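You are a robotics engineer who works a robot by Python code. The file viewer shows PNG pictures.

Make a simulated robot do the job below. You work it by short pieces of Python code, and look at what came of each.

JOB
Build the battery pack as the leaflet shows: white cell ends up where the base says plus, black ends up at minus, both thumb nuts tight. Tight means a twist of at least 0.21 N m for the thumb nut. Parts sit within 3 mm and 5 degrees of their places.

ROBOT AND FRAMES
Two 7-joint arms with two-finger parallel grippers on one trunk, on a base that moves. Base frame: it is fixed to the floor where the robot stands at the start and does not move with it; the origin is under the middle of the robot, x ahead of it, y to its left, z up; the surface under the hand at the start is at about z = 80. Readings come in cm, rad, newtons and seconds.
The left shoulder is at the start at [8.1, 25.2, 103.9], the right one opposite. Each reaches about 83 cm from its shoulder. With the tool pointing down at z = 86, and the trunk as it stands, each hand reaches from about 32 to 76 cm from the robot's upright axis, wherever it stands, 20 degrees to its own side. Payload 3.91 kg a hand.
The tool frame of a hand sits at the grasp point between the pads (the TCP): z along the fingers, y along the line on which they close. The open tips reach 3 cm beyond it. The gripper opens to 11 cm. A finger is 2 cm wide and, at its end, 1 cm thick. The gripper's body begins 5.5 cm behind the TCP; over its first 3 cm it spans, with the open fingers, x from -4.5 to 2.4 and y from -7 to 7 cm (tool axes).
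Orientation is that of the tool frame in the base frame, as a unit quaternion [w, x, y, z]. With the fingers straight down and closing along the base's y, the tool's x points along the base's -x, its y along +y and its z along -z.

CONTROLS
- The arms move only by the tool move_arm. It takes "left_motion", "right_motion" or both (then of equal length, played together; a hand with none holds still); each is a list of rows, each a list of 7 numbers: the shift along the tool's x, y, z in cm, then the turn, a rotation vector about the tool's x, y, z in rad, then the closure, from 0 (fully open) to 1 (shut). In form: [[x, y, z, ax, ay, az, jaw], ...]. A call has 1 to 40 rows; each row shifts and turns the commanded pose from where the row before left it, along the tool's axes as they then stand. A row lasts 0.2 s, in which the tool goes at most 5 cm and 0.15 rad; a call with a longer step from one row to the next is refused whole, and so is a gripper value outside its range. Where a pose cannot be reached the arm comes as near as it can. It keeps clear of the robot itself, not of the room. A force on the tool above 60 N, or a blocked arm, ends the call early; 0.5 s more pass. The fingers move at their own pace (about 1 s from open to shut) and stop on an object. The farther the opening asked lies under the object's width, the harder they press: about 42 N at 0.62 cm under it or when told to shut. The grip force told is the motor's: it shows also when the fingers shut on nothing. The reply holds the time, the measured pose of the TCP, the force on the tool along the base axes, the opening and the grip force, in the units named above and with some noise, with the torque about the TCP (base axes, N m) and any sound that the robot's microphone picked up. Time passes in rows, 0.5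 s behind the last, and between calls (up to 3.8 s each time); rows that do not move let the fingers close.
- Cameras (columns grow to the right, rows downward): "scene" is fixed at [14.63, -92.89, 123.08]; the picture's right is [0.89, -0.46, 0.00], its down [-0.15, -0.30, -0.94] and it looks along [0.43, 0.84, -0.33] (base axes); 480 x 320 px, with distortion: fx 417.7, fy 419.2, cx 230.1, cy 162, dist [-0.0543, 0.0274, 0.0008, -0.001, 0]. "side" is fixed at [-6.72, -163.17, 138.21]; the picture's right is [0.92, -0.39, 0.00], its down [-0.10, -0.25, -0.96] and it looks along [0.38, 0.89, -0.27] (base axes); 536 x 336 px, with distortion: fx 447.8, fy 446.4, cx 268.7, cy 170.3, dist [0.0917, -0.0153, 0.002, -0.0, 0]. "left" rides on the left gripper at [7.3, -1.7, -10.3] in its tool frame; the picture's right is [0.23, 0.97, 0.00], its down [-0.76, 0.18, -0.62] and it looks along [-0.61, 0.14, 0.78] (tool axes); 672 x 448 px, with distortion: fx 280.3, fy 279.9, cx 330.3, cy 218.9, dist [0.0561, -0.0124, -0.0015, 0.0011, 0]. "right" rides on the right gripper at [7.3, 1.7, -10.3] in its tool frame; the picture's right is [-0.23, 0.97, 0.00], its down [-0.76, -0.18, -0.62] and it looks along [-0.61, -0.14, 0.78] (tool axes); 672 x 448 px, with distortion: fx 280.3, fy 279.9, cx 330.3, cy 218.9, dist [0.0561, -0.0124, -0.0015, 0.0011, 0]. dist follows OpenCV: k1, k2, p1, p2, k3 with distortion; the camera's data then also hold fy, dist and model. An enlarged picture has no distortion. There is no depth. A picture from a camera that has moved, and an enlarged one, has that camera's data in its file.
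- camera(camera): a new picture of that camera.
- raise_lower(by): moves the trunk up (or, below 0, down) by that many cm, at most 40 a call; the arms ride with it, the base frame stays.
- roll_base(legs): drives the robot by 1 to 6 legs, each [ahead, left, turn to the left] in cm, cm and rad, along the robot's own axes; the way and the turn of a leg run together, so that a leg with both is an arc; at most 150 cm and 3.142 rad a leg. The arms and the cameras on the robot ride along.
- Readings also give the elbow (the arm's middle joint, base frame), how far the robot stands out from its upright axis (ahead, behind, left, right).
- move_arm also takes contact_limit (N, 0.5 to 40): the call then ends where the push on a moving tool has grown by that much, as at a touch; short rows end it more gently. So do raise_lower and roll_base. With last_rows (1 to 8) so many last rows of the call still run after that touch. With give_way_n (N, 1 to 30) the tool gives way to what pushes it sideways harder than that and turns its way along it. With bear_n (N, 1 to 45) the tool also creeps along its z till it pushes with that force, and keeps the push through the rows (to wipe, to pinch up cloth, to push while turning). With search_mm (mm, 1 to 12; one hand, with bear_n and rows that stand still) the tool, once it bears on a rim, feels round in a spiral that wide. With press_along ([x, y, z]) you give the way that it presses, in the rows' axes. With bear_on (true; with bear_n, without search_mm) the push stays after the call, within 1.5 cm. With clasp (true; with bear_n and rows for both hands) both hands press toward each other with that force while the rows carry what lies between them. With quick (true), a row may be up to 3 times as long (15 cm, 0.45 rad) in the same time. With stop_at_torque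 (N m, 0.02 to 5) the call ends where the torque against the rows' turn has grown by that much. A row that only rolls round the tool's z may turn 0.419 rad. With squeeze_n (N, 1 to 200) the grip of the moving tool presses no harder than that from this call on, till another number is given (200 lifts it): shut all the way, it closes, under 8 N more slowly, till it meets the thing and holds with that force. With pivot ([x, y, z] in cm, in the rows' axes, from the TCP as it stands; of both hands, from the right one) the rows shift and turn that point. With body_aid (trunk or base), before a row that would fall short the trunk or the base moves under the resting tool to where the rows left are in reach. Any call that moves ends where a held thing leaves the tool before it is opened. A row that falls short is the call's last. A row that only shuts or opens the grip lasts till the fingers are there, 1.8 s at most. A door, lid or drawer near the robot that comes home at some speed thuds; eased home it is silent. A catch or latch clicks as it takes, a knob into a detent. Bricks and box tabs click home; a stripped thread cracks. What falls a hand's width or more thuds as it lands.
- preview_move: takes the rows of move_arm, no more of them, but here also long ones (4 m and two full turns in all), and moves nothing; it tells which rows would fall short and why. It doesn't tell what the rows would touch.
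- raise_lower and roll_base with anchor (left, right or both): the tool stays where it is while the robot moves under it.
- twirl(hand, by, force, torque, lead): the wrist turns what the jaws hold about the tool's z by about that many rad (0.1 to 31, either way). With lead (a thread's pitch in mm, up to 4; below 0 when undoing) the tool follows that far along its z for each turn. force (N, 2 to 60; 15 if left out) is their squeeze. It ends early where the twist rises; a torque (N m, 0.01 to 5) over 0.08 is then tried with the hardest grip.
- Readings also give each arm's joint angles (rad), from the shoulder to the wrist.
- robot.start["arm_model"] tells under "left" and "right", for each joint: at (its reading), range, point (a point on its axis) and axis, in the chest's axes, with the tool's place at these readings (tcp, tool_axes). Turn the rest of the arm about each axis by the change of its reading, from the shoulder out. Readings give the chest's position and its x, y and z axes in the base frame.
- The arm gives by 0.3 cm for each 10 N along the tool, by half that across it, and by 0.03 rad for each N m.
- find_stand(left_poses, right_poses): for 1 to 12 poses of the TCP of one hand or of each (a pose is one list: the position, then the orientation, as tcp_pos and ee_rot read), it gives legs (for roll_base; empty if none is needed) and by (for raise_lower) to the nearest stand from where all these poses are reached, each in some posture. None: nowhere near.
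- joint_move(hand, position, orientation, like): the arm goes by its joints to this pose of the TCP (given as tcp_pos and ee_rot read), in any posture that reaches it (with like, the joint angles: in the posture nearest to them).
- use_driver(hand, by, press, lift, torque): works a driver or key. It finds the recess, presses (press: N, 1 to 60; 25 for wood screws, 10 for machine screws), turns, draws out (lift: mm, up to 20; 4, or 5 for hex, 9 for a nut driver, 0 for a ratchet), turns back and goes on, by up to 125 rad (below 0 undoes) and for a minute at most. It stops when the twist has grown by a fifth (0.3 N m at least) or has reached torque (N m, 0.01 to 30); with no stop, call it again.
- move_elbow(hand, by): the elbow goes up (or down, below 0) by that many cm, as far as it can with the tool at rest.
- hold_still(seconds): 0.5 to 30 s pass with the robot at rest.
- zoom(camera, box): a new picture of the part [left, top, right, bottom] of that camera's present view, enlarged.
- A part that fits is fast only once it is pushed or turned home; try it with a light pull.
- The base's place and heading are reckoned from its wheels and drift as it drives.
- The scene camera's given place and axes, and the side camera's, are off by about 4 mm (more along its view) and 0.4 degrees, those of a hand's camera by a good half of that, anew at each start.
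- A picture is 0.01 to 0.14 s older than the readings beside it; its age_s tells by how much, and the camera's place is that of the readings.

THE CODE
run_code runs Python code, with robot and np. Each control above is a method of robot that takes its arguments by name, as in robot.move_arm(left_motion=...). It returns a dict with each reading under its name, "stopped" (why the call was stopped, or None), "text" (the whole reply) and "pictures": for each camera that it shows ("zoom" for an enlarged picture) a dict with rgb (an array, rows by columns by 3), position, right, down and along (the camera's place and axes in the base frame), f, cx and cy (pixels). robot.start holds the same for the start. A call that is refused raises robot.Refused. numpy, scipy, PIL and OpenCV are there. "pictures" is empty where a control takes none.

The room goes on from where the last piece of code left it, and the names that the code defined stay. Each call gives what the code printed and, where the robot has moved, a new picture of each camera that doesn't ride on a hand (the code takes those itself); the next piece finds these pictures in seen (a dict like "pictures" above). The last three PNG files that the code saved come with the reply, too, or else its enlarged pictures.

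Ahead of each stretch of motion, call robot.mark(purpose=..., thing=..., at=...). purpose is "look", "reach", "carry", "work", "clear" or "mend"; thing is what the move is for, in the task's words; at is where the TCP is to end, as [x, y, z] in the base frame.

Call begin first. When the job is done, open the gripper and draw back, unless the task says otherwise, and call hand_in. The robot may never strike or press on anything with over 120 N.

Request:
begin()

```text
The code runs in /workdir/runs/start0.
clock: 0.0
left_tcp_pos: [49.38, 10.73, 105.22]
left_ee_rot: [0.0, 0.0, 1.0, 0.0]
left_contact_force: [-0.1, 0.0, 0.1]
left_moment: [0.02, 0.02, -0.01]
left_opening: 10.98
left_gripper_force: 0.1
left_joint angles: [2.346, 0.428, -1.203, 1.634, -1.354, 1.998, -1.857]
left_elbow: [38.84, 36.82, 110.67]
right_tcp_pos: [34.85, -25.53, 111.33]
right_ee_rot: [0.0, 0.0, 1.0, 0.0]
right_contact_force: [0.0, 0.3, -0.7]
right_moment: [-0.01, 0.01, -0.01]
right_opening: 11.01
right_gripper_force: 0.0
right_joint angles: [0.483, 2.358, 0.702, 2.084, 2.494, -1.55, 0.84]
right_elbow: [12.81, -47.33, 128.34]
trunk travel left (down, up): [-30.0, 21.4]
robot x, y, heading: [-0.24, 0.03, -0.004]
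stands out: [54.0, 31.6, 43.9, 55.2]
chest position: [6.44, -0.09, 104.98]
chest axes: [[0.8328, 0.0, -0.5536], [0.0, 1.0, 0.0], [0.5536, 0.0, 0.8328]]
at 0 s; pictures: scene, side
```

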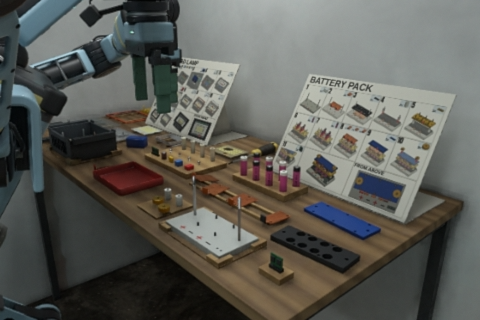

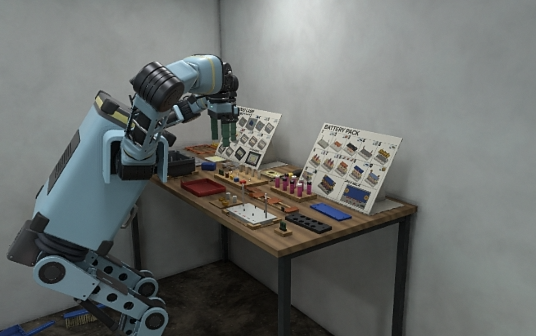

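```python
from PIL import Image
import cv2
def save(p,name,scale=1):
    im=Image.fromarray(np.asarray(p['rgb']).astype(np.uint8))
    if scale!=1: im=im.resize((int(im.width*scale),int(im.height*scale)),Image.LANCZOS)
    im.save(name)
r=robot.zoom(camera='scene',box=[270,65,460,230])
print(r['text']); p=r['pictures']['zoom']; print(p['rgb'].shape,{k:v for k,v in p.items() if k!='rgb'})
save(p,'z1.png')
r=robot.zoom(camera='scene',box=[130,135,390,310]); save(r['pictures']['zoom'],'z2.png')
print(robot.start.keys())
print(robot.start['arm_model'])
```

```text
1.91 times; it has an f, cx and cy of its own
(320, 480, 3) {'position': array([ 14.63, -92.89, 123.08]), 'right': array([ 0.8892, -0.4574,  0.    ]), 'down': array([-0.152 , -0.2955, -0.9432]), 'along': array([ 0.4315,  0.8387, -0.3323]), 'f': 799.2, 'cx': -13.1, 'cy': 188.4, 'age_s': 0.104}
dict_keys(['stopped', 'text', 'clock', 'left_tcp_pos', 'left_ee_rot', 'left_contact_force', 'left_moment', 'left_opening', 'left_gripper_force', 'left_joint angles', 'left_elbow', 'right_tcp_pos', 'right_ee_rot', 'right_contact_force', 'right_moment', 'right_opening', 'right_gripper_force', 'right_joint angles', 'right_elbow', 'trunk travel left (down, up)', 'robot x, y, heading', 'stands out', 'chest position', 'chest axes', 'pictures', 'arm_model'])
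{'left': {'at': [2.34572, 0.42761, -1.20288, 1.6331, -1.35368, 1.9977, -1.85633], 'range': [[-1.15192, 2.96706], [-0.40143, 2.56563], [-2.56563, 2.56563], [0.03491, 2.51327], [-2.86234, 2.86234], [-2.00713, 2.00713], [-3.00197, 3.00197]], 'point': [[2.0, 18.2, 0.0], [2.0, 25.2, 0.0], [8.49, 29.34, 6.36], [23.71, 36.45, 22.77], [25.51, 28.95, 29.57], [25.18, 10.71, 39.74], [28.22, 10.71, 35.16]], 'axis': [[0.0, -1.0, 0.0], [-0.6997, 0.0, 0.7144], [-0.6501, -0.4147, -0.6367], [0.7594, -0.3273, -0.5623], [0.0158, 0.8733, -0.487], [0.7987, 0.282, 0.5316], [-0.5541, 0.0001, 0.8325]], 'slides': [False, False, False, False, False, False, False], 'tcp': [35.7, 10.71, 23.92], 'tool_axes': [[-0.8325, -0.0003, -0.5541], [-0.0002, 1.0, -0.0002], [0.5541, -0.0001, -0.8325]]}, 'right': {'at': [0.48398, 2.35864, 0.70092, 2.08392, 2.4946, -1.5502, 0.83968], 'range': [[-1.15192, 2.96706], [-0.40143, 2.56563], [-2.56563, 2.56563], [0.03491, 2.51327], [-2.86234, 2.86234], [-2.00713, 2.00713], [-3.00197, 3.00197]], 'point': [[2.0, -18.2, 0.0], [2.0, -25.2, 0.0], [-1.29, -32.24, 6.26], [-7.58, -47.3, 23.16], [-2.19, -41.15, 29.38], [9.65, -25.6, 36.74], [12.7, -25.6, 32.17]], 'axis': [[0.0, -1.0, 0.0], [-0.8851, 0.0, -0.4654], [-0.3299, -0.7054, 0.6274], [-0.8217, 0.5418, 0.177], [0.5669, 0.7445, 0.3526], [0.6199, -0.6674, 0.4127], [0.5541, -0.0001, -0.8324]], 'slides': [False, False, False, False, False, False, False], 'tcp': [20.18, -25.6, 20.93], 'tool_axes': [[-0.8324, -0.0003, -0.5541], [-0.0003, 1.0, -0.0002], [0.5541, -0.0001, -0.8324]]}}
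at 0 s; pictures: z1.png, z2.png
```

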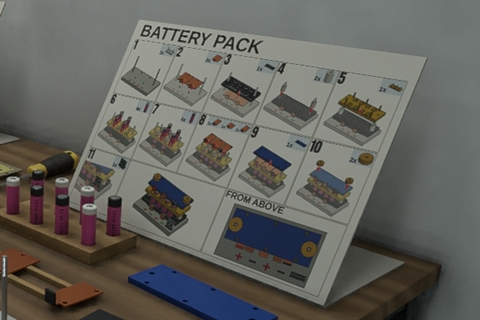

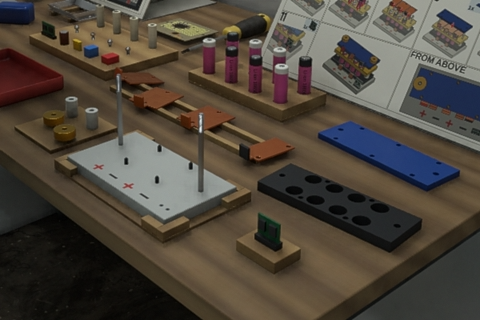

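```python
def zm(cam,box,name,scale=2):
    r=robot.zoom(camera=cam,box=box); p=r['pictures']['zoom']; save(p,name,scale); return p
zm('scene',[292,85,372,138],'z1.png')
zm('scene',[350,90,430,143],'z2.png')
zm('scene',[380,95,460,148],'z3.png')
```

```text
at 0 s; pictures: z1.png, z2.png, z3.png
```

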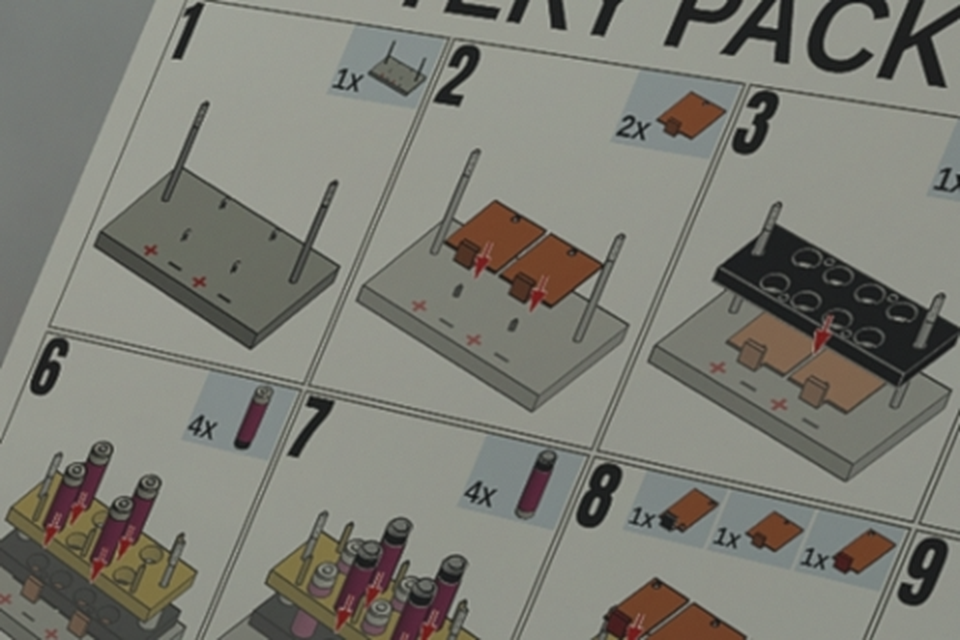

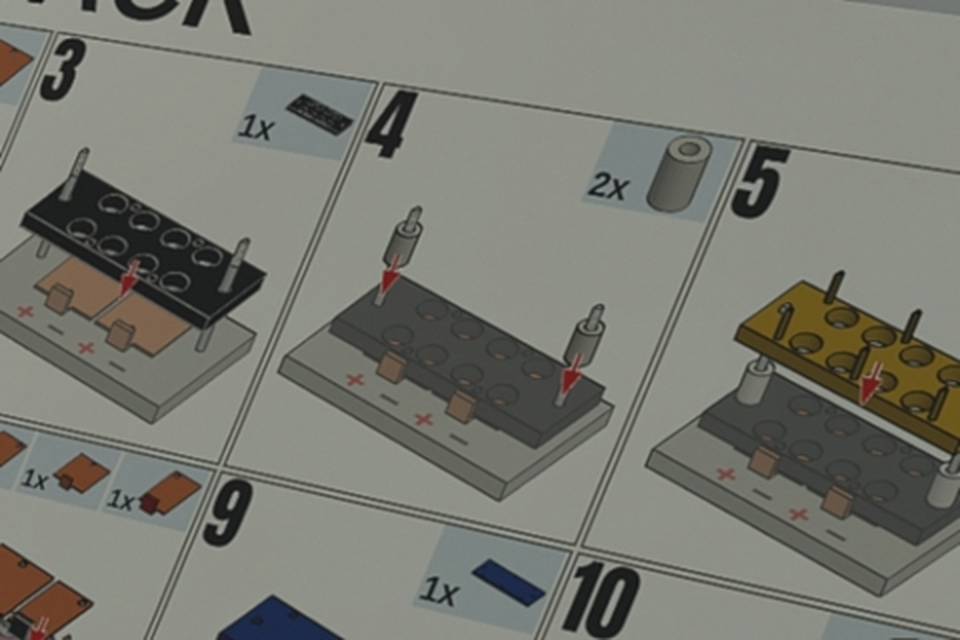

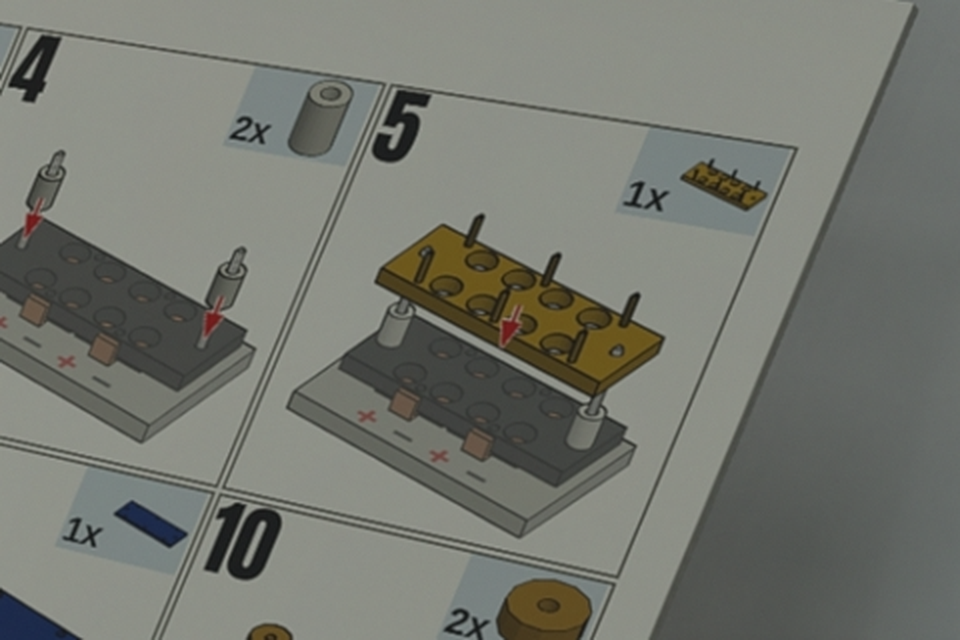

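```python
zm('scene',[280,108,360,161],'z1.png')
zm('scene',[335,115,415,168],'z2.png')
zm('scene',[365,125,445,178],'z3.png')
```

```text
at 0 s; pictures: z1.png, z2.png, z3.png
```

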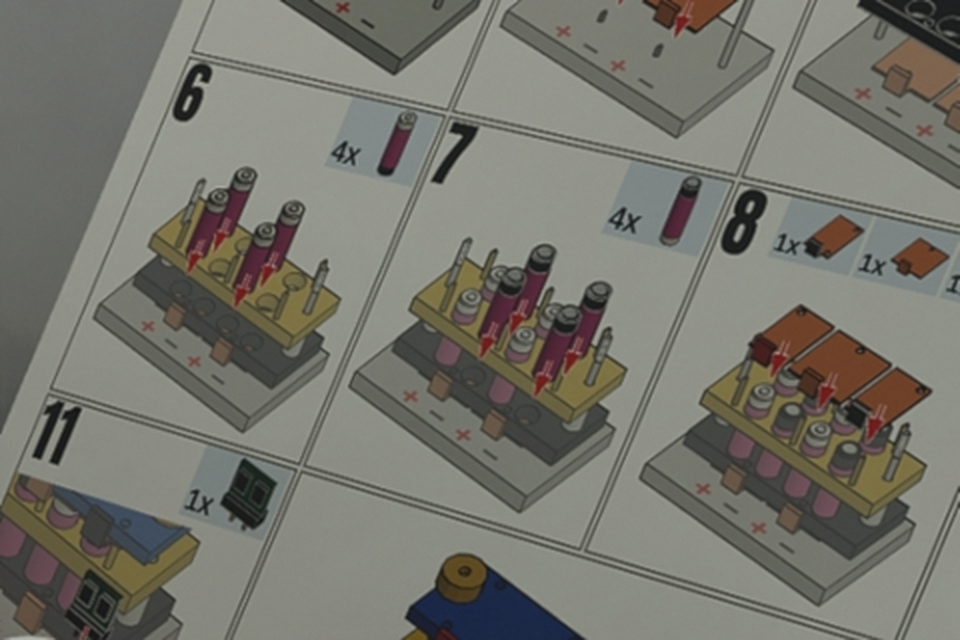

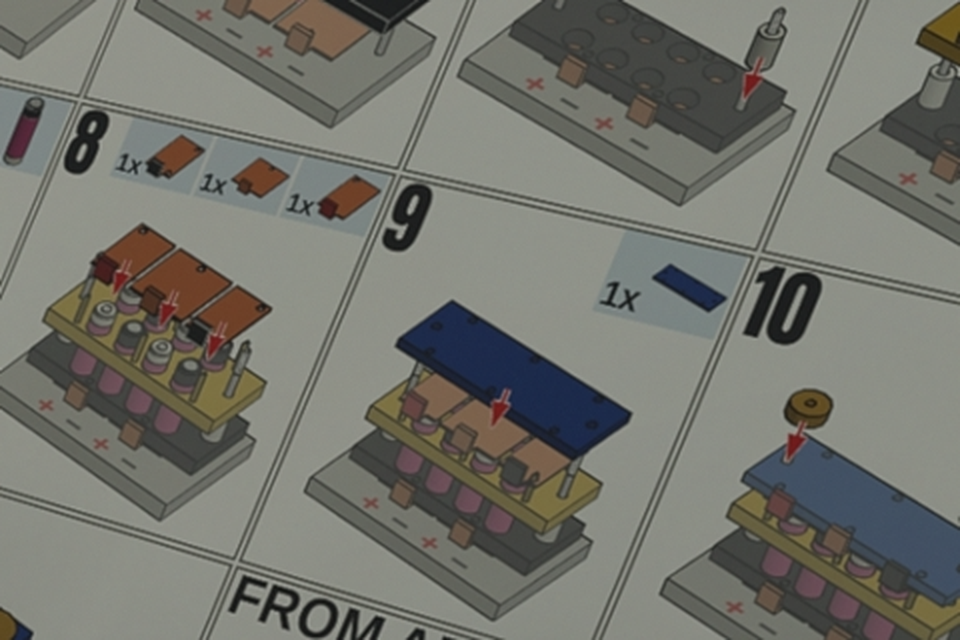

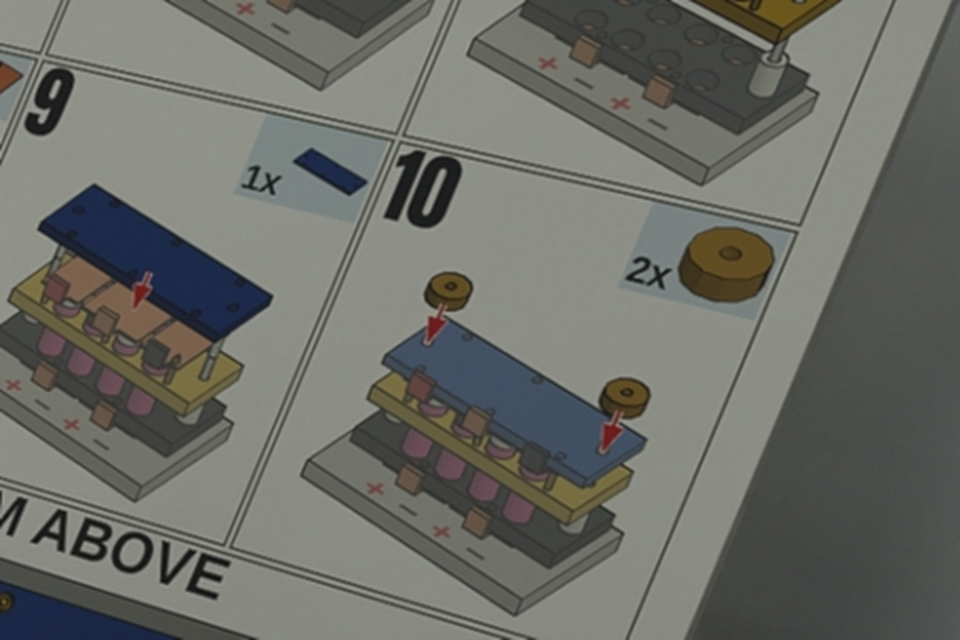

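```python
zm('scene',[265,135,345,188],'z1.png')
zm('scene',[290,143,370,196],'z2.png')
zm('scene',[340,160,425,217],'z3.png')
```

```text
at 0 s; pictures: z1.png, z2.png, z3.png
```

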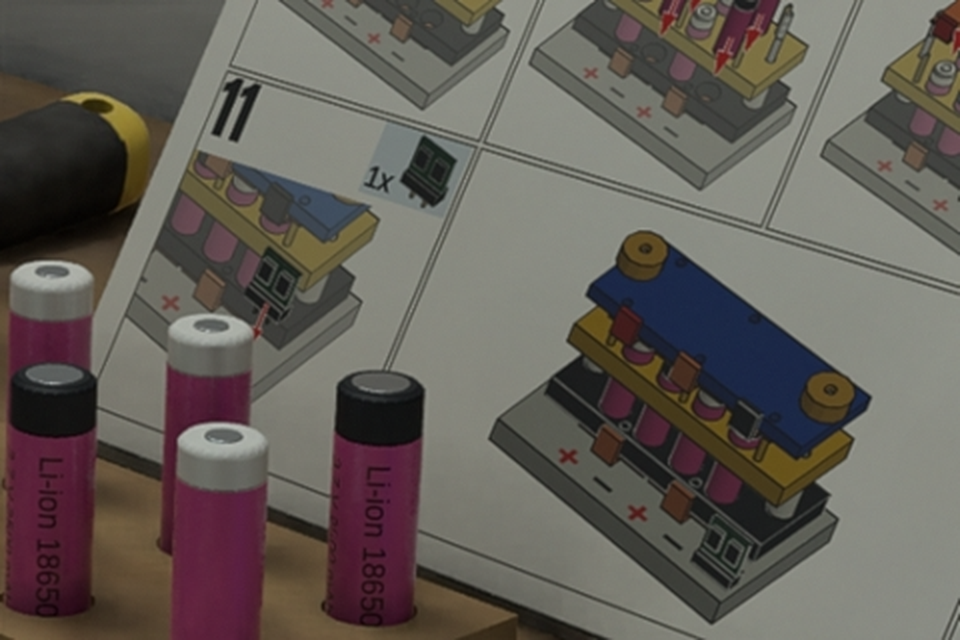

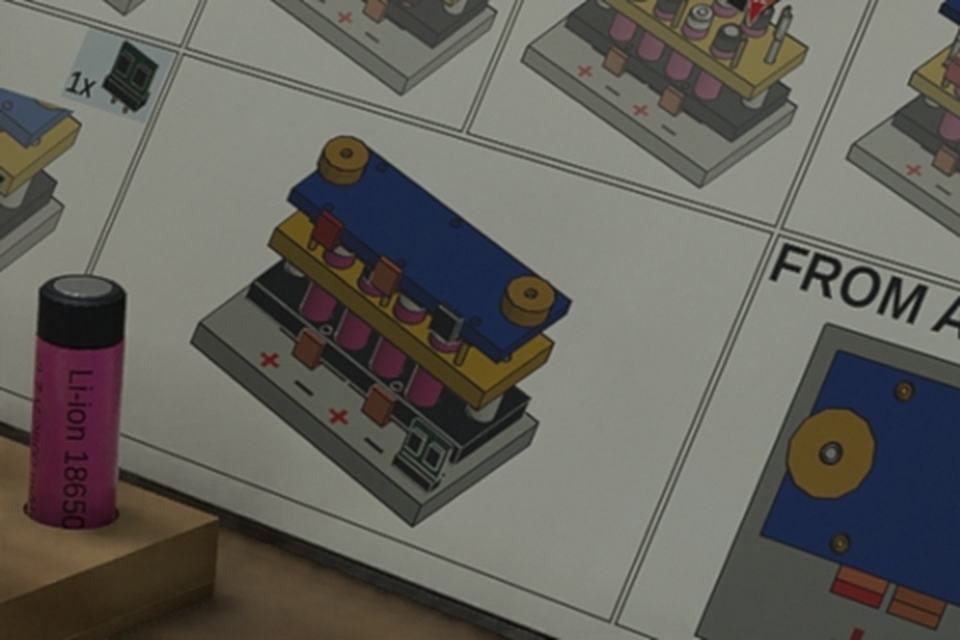

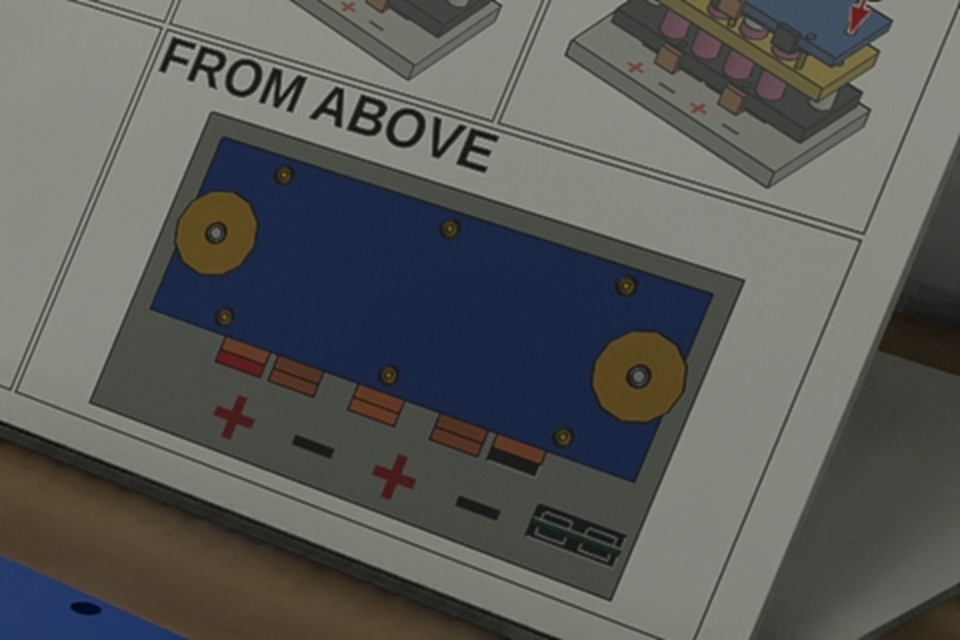

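```python
zm('scene',[150,180,280,270],'z1.png')
zm('scene',[180,140,310,230],'z2.png')
zm('scene',[40,90,250,230],'z3.png')
```

```text
at 0 s; pictures: z1.png, z2.png, z3.png
```

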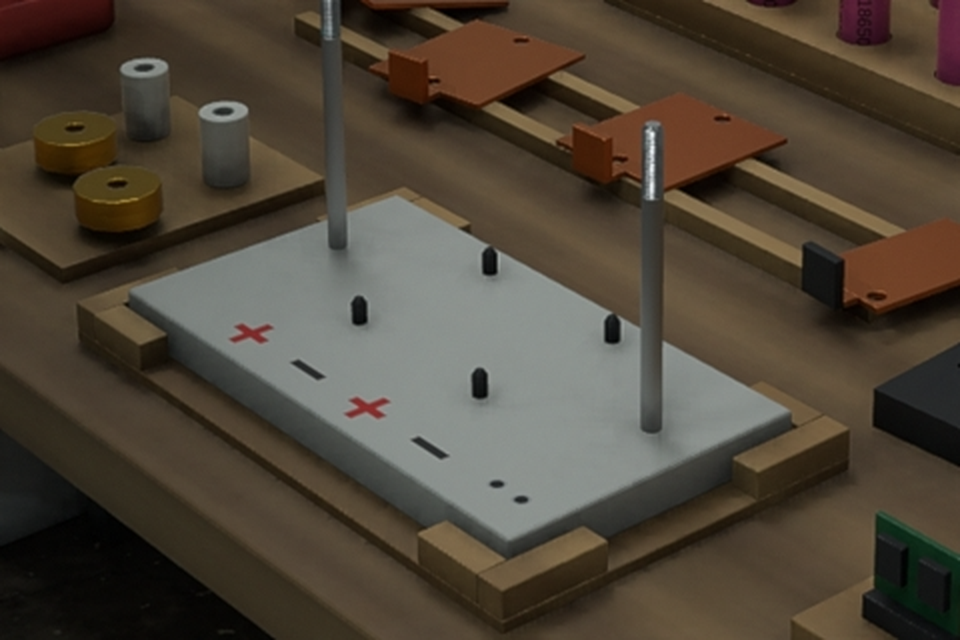

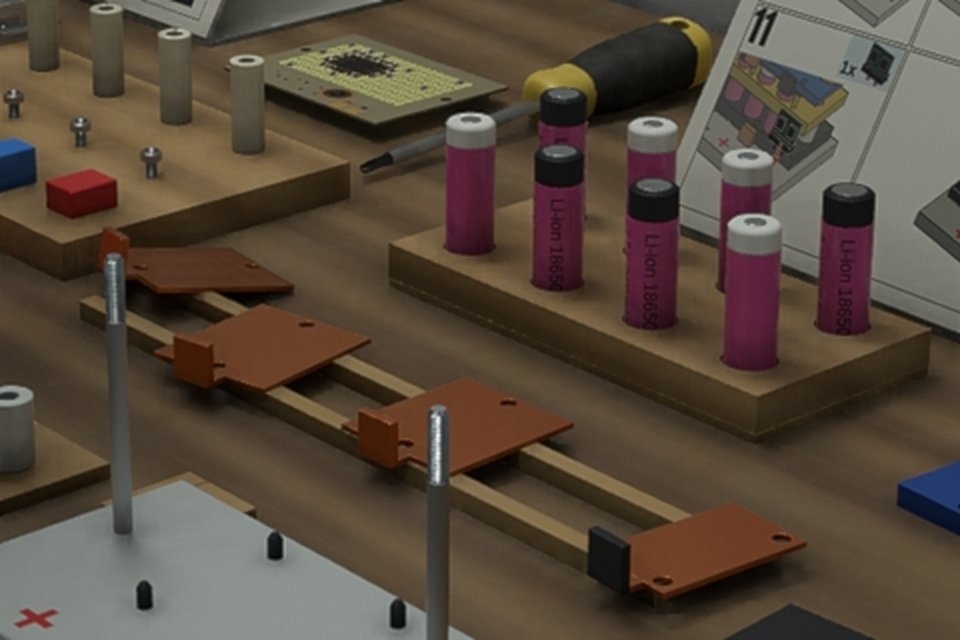

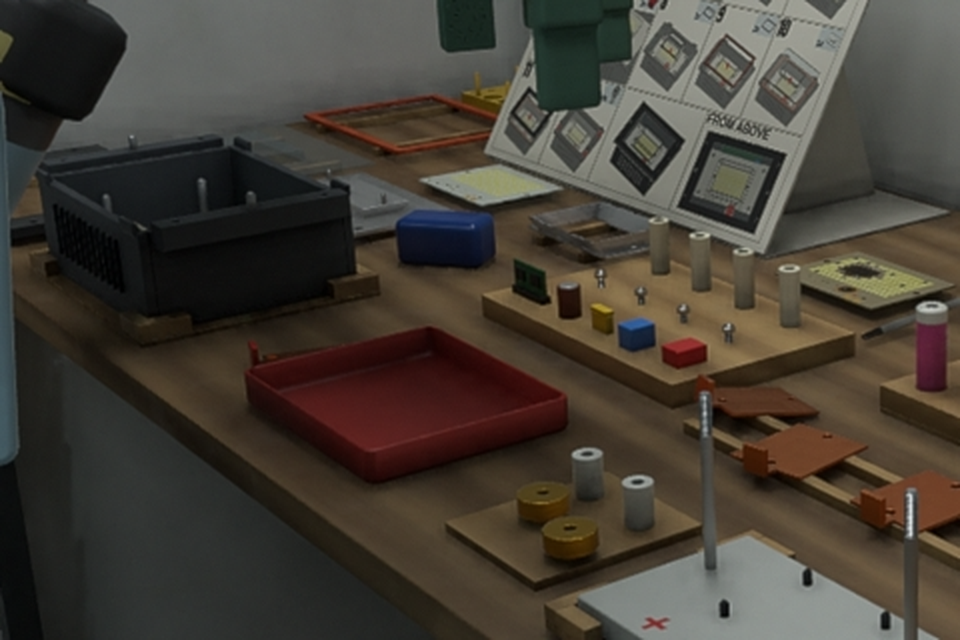

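```python
zm('side',[150,130,370,260],'z1.png')
pl=robot.camera(camera='left')['pictures']['left']; save(pl,'z2.png',1.5)
pr=robot.camera(camera='right')['pictures']['right']; save(pr,'z3.png',1.5)
print({k:v for k,v in pr.items() if k!='rgb'})
print({k:v for k,v in pl.items() if k!='rgb'})
```

```text
{'position': array([ 27.63, -23.61, 121.64]), 'right': array([ 0.2262,  0.9741, -0.001 ]), 'down': array([ 0.7605, -0.176 ,  0.6251]), 'along': array([ 0.6088, -0.1421, -0.7806]), 'f': 280.3, 'cx': 330.3, 'cy': 218.9, 'fy': 279.9, 'dist': array([ 0.0561, -0.0124, -0.0015,  0.0011,  0.    ]), 'model': 'radial', 'age_s': 0.102}
{'position': array([ 41.98,   9.08, 115.4 ]), 'right': array([-2.274e-01,  9.738e-01,  4.000e-04]), 'down': array([0.7611, 0.1775, 0.6238]), 'along': array([ 0.6074,  0.1421, -0.7815]), 'f': 280.3, 'cx': 330.3, 'cy': 218.9, 'fy': 279.9, 'dist': array([ 0.0561, -0.0124, -0.0015,  0.0011,  0.    ]), 'model': 'radial', 'age_s': 0.092}
at 0 s; pictures: z1.png, z2.png, z3.png
```

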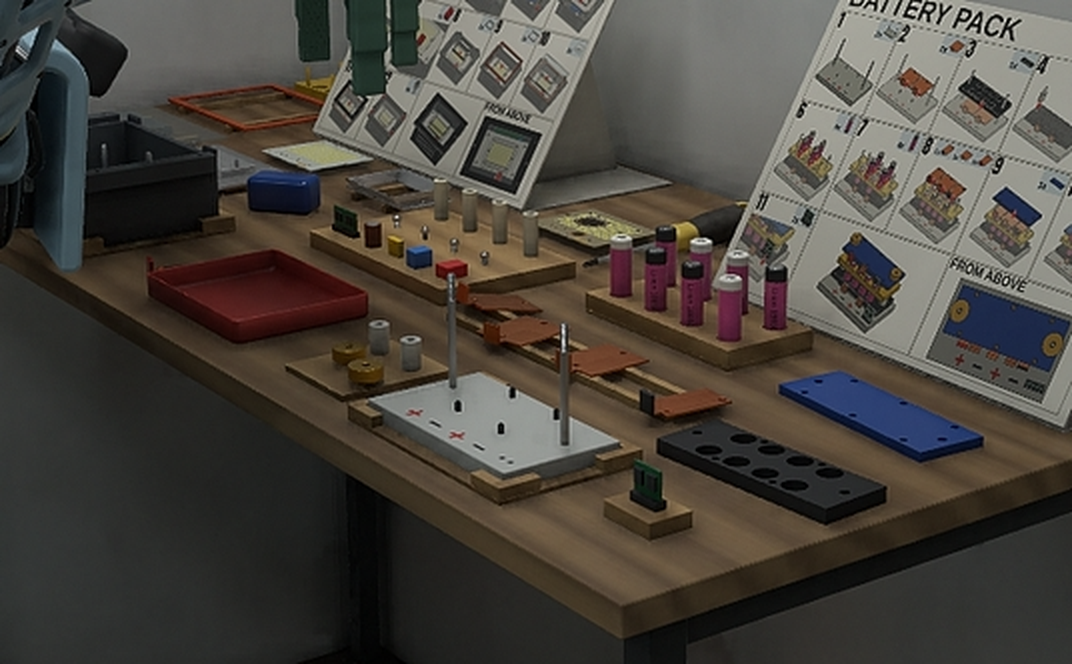

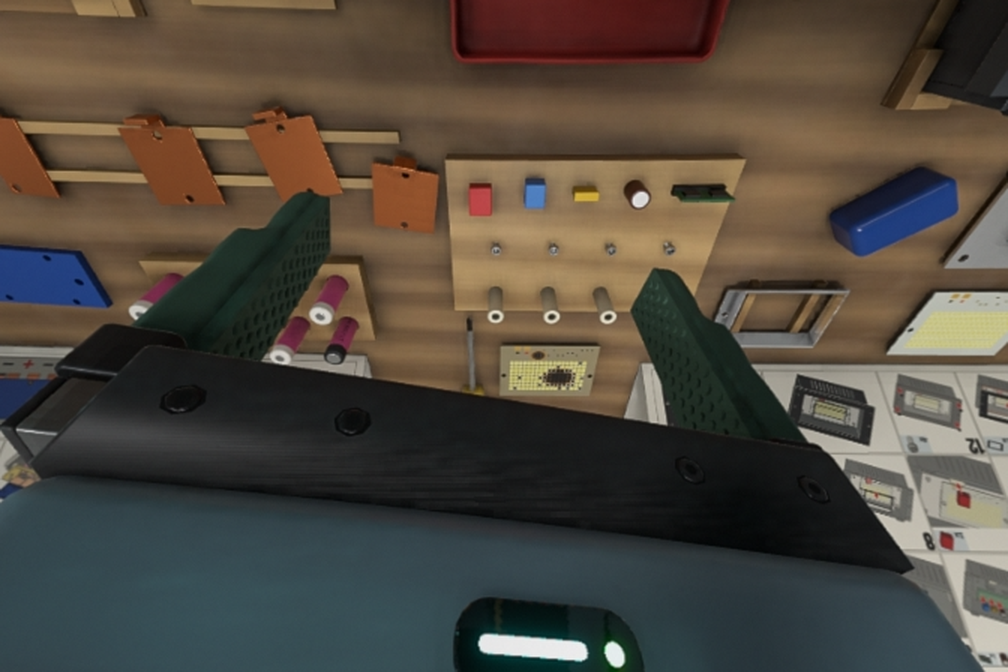

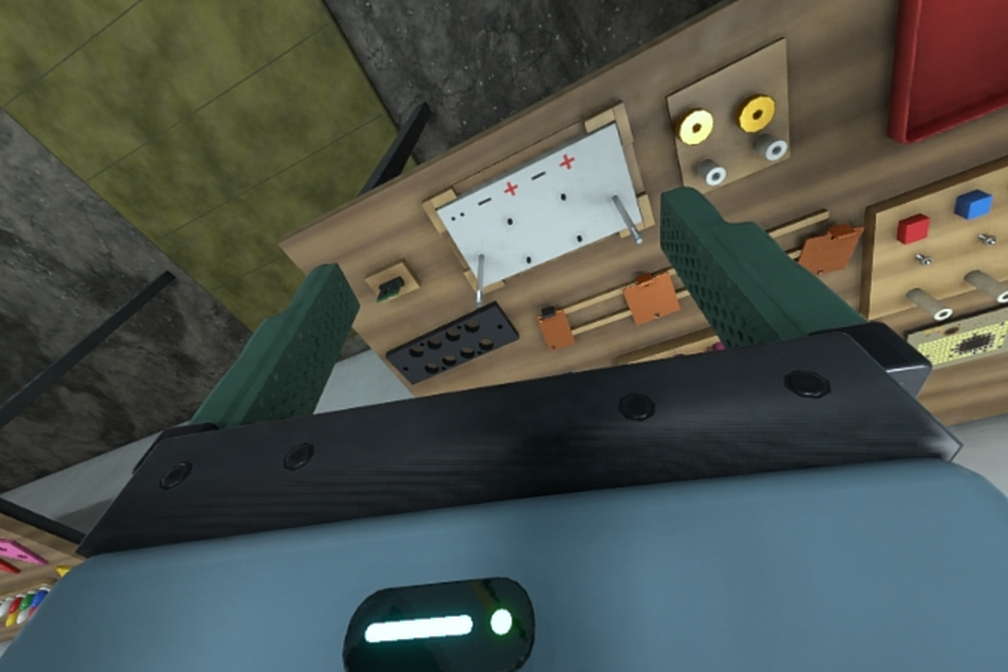

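```python
def ray(p,u,v):
    f=p['f']; fy=p.get('fy',f)
    if 'dist' in p and p['dist'] is not None:
        K=np.array([[f,0,p['cx']],[0,fy,p['cy']],[0,0,1]])
        x,y=cv2.undistortPoints(np.array([[[u,v]]],float),K,np.array(p['dist'],float))[0,0]
    else:
        x=(u-p['cx'])/f; y=(v-p['cy'])/fy
    d=np.array(p['along'])+x*np.array(p['right'])+y*np.array(p['down'])
    return np.array(p['position'],float), d/np.linalg.norm(d)
def onz(p,u,v,z):
    o,d=ray(p,u,v); return o+d*(z-o[2])/d[2]
def proj(p,P):
    P=np.atleast_2d(np.array(P,float))-np.array(p['position'])
    X=P@np.array(p['right']);Y=P@np.array(p['down']);Z=P@np.array(p['along'])
    x=X/Z;y=Y/Z
    if 'dist' in p and p['dist'] is not None:
        k1,k2,p1,p2,k3=p['dist']; r2=x*x+y*y; s=1+k1*r2+k2*r2*r2+k3*r2**3
        x,y=x*s+2*p1*x*y+p2*(r2+2*x*x), y*s+p1*(r2+2*y*y)+2*p2*x*y
    return np.stack([p['f']*x+p['cx'],p.get('fy',p['f'])*y+p['cy']],1)
def tri(obs):
    A=np.zeros((3,3));b=np.zeros(3);R=[]
    for p,u,v in obs:
        o,d=ray(p,u,v);M=np.eye(3)-np.outer(d,d);A+=M;b+=M@o;R.append((o,M))
    X=np.linalg.solve(A,b); return X,[round(float(np.linalg.norm(M@(X-o))),3) for o,M in R]
def topview(p,z,xr,yr,ppc,name=None,grid=5):
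    # image: up = +x, left = +y
    xs=np.arange(xr[1],xr[0],-1/ppc); ys=np.arange(yr[1],yr[0],-1/ppc)
    XX,YY=np.meshgrid(xs,ys,indexing='ij')
    P=np.stack([XX.ravel(),YY.ravel(),np.full(XX.size,z)],1)
    uv=proj(p,P).astype(np.float32)
    im=cv2.remap(np.asarray(p['rgb']).astype(np.uint8),uv[:,0].reshape(XX.shape),uv[:,1].reshape(XX.shape),cv2.INTER_CUBIC)
    im=np.ascontiguousarray(im)
    if grid:
        for x in np.arange(np.ceil(xr[0]/grid)*grid,xr[1],grid):
            r=int(round((xr[1]-x)*ppc)); cv2.line(im,(0,r),(8,r),(0,255,255),1); cv2.putText(im,'%g'%x,(10,r+4),0,0.4,(0,255,255),1)
            for y in np.arange(np.ceil(yr[0]/grid)*grid,yr[1],grid):
                c=int(round((yr[1]-y)*ppc)); cv2.drawMarker(im,(c,r),(0,255,255),cv2.MARKER_CROSS,5,1)
        for y in np.arange(np.ceil(yr[0]/grid)*grid,yr[1],grid):
            c=int(round((yr[1]-y)*ppc)); cv2.putText(im,'%g'%y,(c-10,12),0,0.4,(0,255,255),1)
    if name: Image.fromarray(im).save(name)
    return im
a=zm('scene',[60,95,150,155],'z1.png')
b=zm('scene',[75,150,155,203],'z2.png')
c=zm('side',[140,130,240,193],'z3.png')
print(onz(seen['scene'] if 'seen' in globals() and 'scene' in seen else robot.start['pictures']['scene'],97,170,81))
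```

```text
[31.93157919 24.76377251 81.        ]
at 0 s; pictures: z1.png, z2.png, z3.png
```

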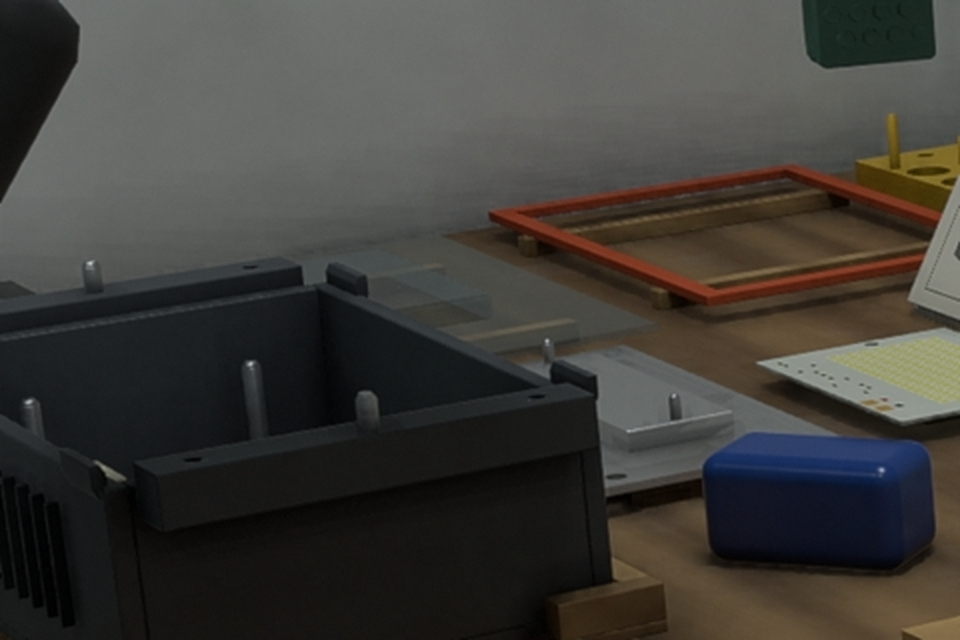

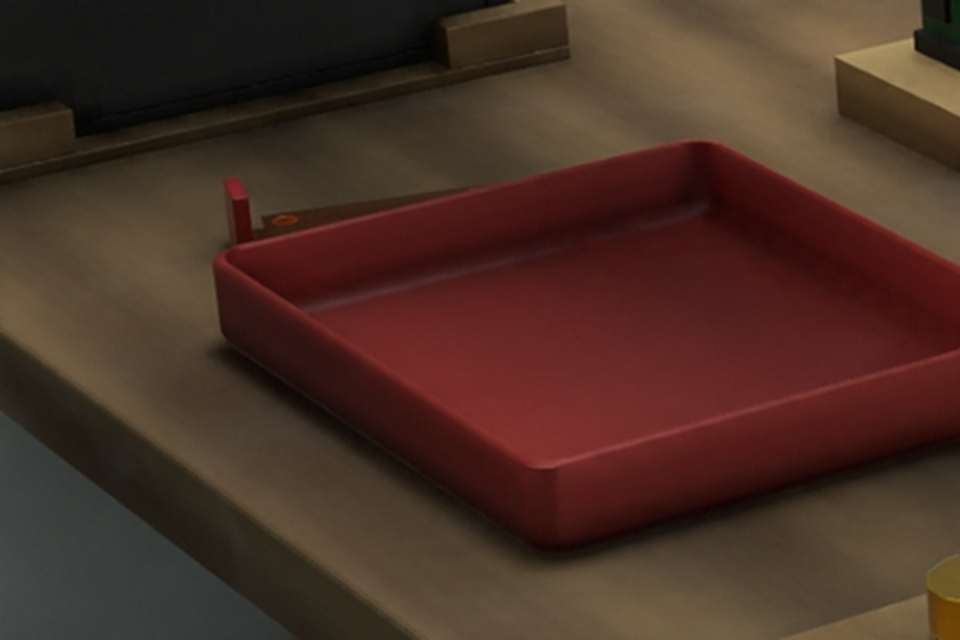

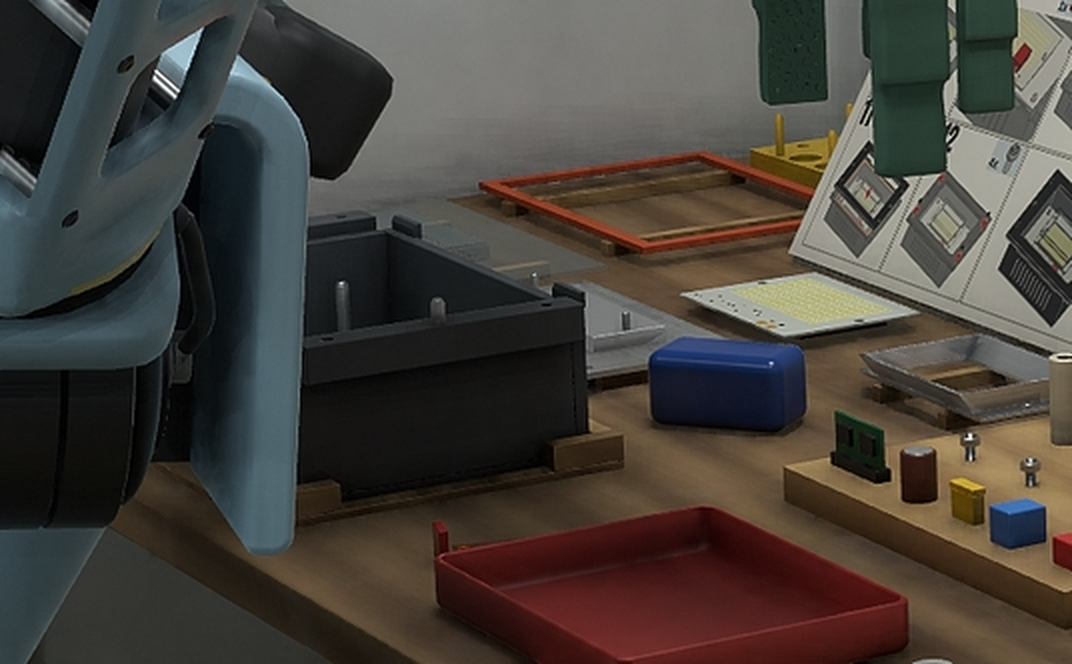

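```python
S0=robot.camera(camera='scene')['pictures']['scene']; D0=robot.camera(camera='side')['pictures']['side']
zs=robot.zoom(camera='scene',box=[150,180,280,270])['pictures']['zoom']
zd=robot.zoom(camera='side',box=[215,185,305,241])['pictures']['zoom']
zr=robot.zoom(camera='right',box=[270,50,450,210])['pictures']['zoom']
save(zd,'z1.png',2); save(zr,'z2.png',1.5)
print(zd['rgb'].shape,zr['rgb'].shape,zs['rgb'].shape)
topview(pr,80,(25,80),(-60,20),12,'z3.png')
```

```text
(332, 536, 3) (448, 672, 3) (320, 480, 3)
at 0 s; pictures: z1.png, z2.png, z3.png
```

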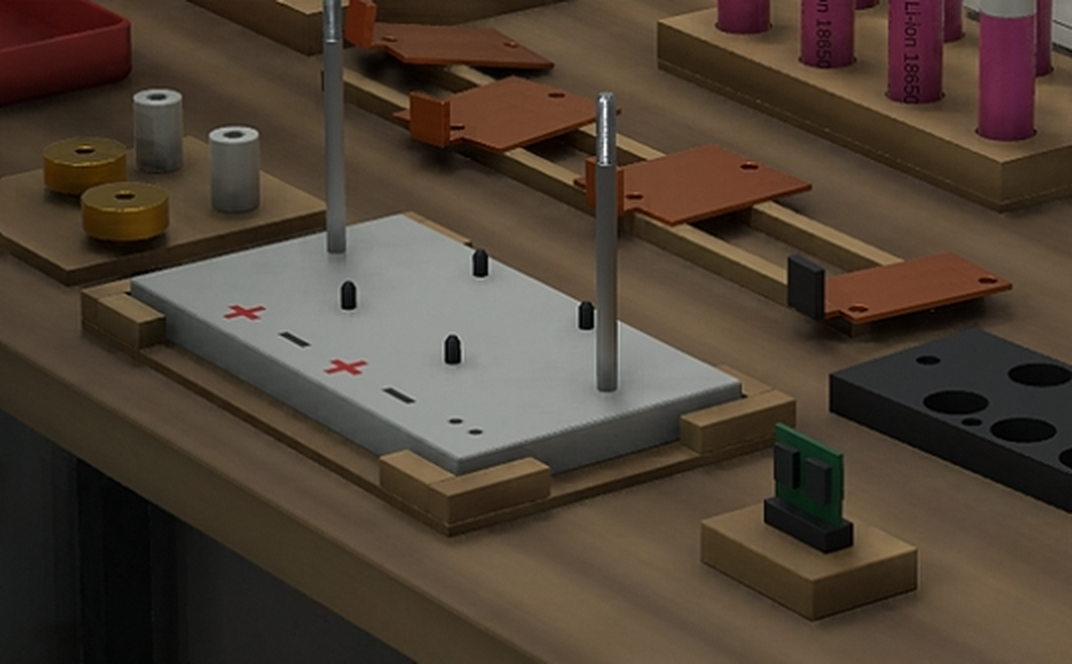

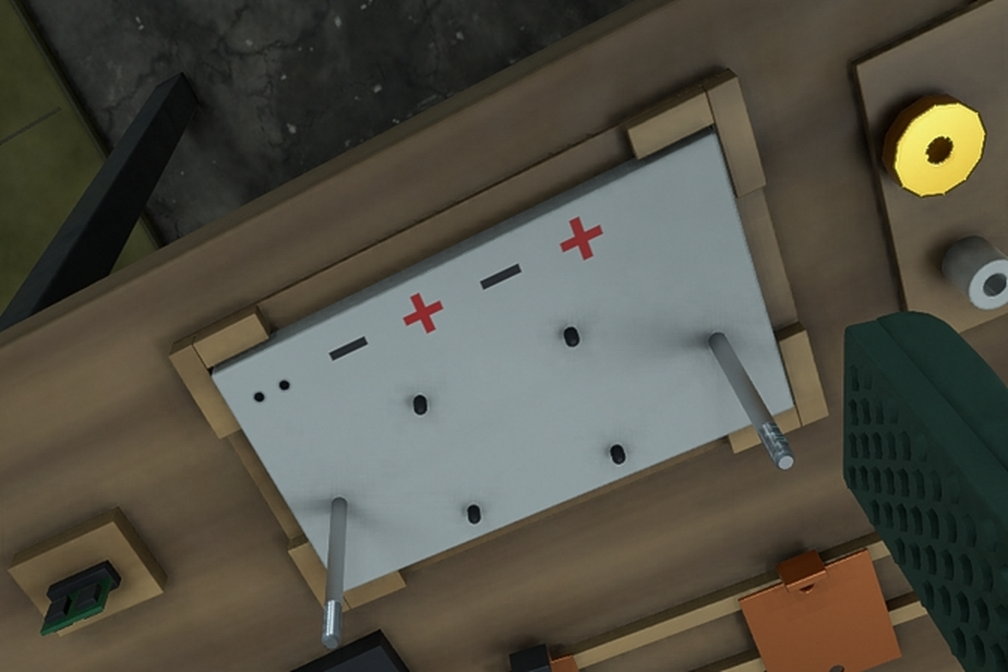

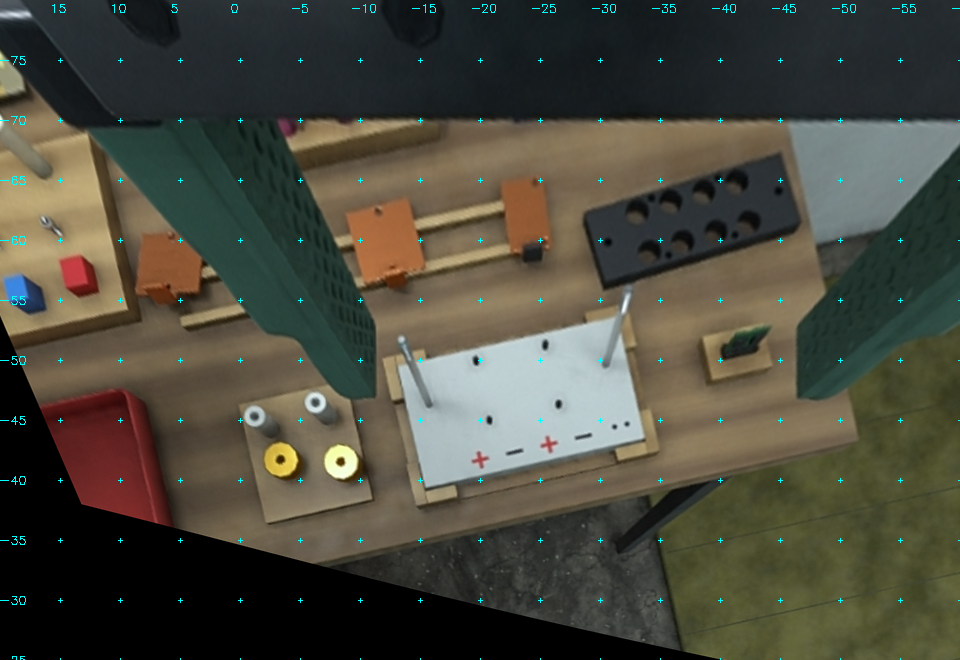

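```python
np.set_printoptions(precision=3,suppress=True,linewidth=150)
def sc(u,v,s): return ((u+0.5)/s-0.5,(v+0.5)/s-0.5)
F={'plus1':[(251,334),(245,313),(581,238)],
'minus1':[(308,370),(294,340),(501,276)],
'plus2':[(367,408),(346,367),(423,313)],
'minus2':[(430,447),(399,395),(348,348)],
'h1':[(497,484),(455,421),(284,385)],
'h2':[(521,499),(475,432),(259,397)],
'rodRtop':[(652,124),(605,95),(331,641)],
'nutR':[(117,183),(126,195),(939,149)],
'spR':[(224,111),(234,134),(995,285)],
}
for k,(a,b,c) in F.items():
    print(k,tri([(zs,*sc(*a,2)),(zd,*sc(*b,2)),(zr,*sc(*c,1.5))]), tri([(zs,*sc(*a,2)),(zr,*sc(*c,1.5))]))
topview(pl,80,(30,100),(-30,70),10,'z1.png')
topview(S0,80,(15,100),(-60,90),7,'z2.png',grid=10)
```

```text
plus1 (array([ 41.139, -20.01 ,  81.462]), [0.255, 0.294, 0.132]) (array([ 41.113, -20.095,  81.809]), [0.03, 0.03])
minus1 (array([ 41.768, -22.753,  81.472]), [0.25, 0.305, 0.126]) (array([ 41.764, -22.817,  81.793]), [0.008, 0.008])
plus2 (array([ 42.397, -25.531,  81.505]), [0.236, 0.291, 0.119]) (array([ 42.395, -25.574,  81.801]), [0.004, 0.004])
minus2 (array([ 43.025, -28.3  ,  81.54 ]), [0.245, 0.292, 0.093]) (array([ 43.03 , -28.327,  81.82 ]), [0.028, 0.028])
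h1 (array([ 43.812, -30.816,  81.539]), [0.237, 0.298, 0.099]) (array([ 43.833, -30.833,  81.795]), [0.031, 0.031])
h2 (array([ 44.041, -31.797,  81.542]), [0.245, 0.305, 0.101]) (array([ 44.06 , -31.81 ,  81.806]), [0.033, 0.033])
rodRtop (array([ 48.752, -30.097,  90.549]), [0.326, 0.37, 0.063]) (array([ 48.747, -30.104,  90.83 ]), [0.101, 0.101])
nutR (array([40.899, -8.872, 81.637]), [0.284, 0.293, 0.137]) (array([40.823, -9.078, 82.062]), [0.058, 0.058])
spR (array([45.182, -7.25 , 82.651]), [0.28, 0.346, 0.184]) (array([45.112, -7.475, 83.081]), [0.056, 0.056])
at 0 s; pictures: z1.png, z2.png
```

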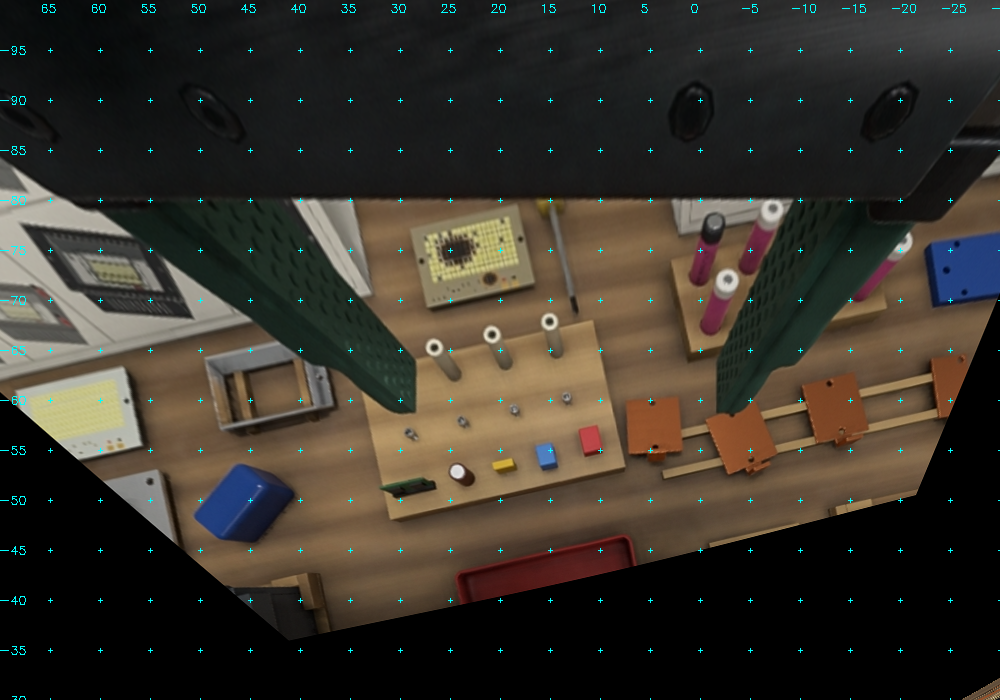

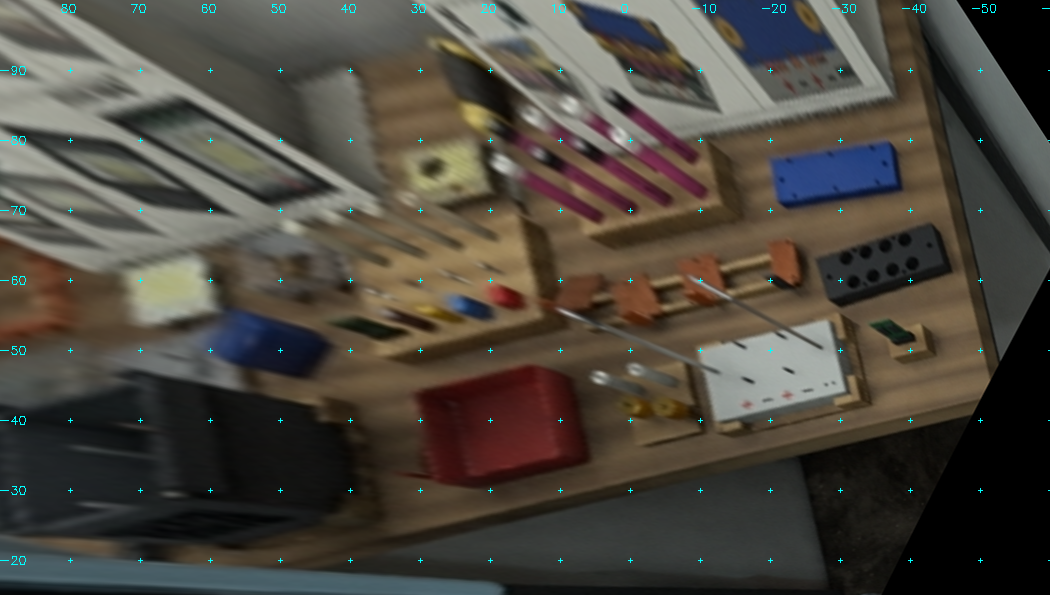

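```python
ya=zm('scene',[125,92,175,125],'z1.png')
yc=zm('side',[195,128,245,160],'z2.png')
zm('side',[0,130,330,336],'z3.png')
print(onz(a,*sc(856,185,2),80), onz(c,*sc(751,168,2),79.4))
```

```text
Traceback (most recent call last):
  File "code10", line 5, in <module>
    print(onz(a,*sc(856,185,2),80), onz(c,*sc(751,168,2),79.4))
          ~~~^^^^^^^^^^^^^^^^^^^^^
  File "code7", line 12, in onz
    o,d=ray(p,u,v); return o+d*(z-o[2])/d[2]
        ~~~^^^^^^^
  File "code7", line 3, in ray
    f=p['f']; fy=p.get('fy',f)
      ~^^^^^
TypeError: tuple indices must be integers or slices, not str
at 0 s; pictures: z1.png, z2.png, z3.png
```

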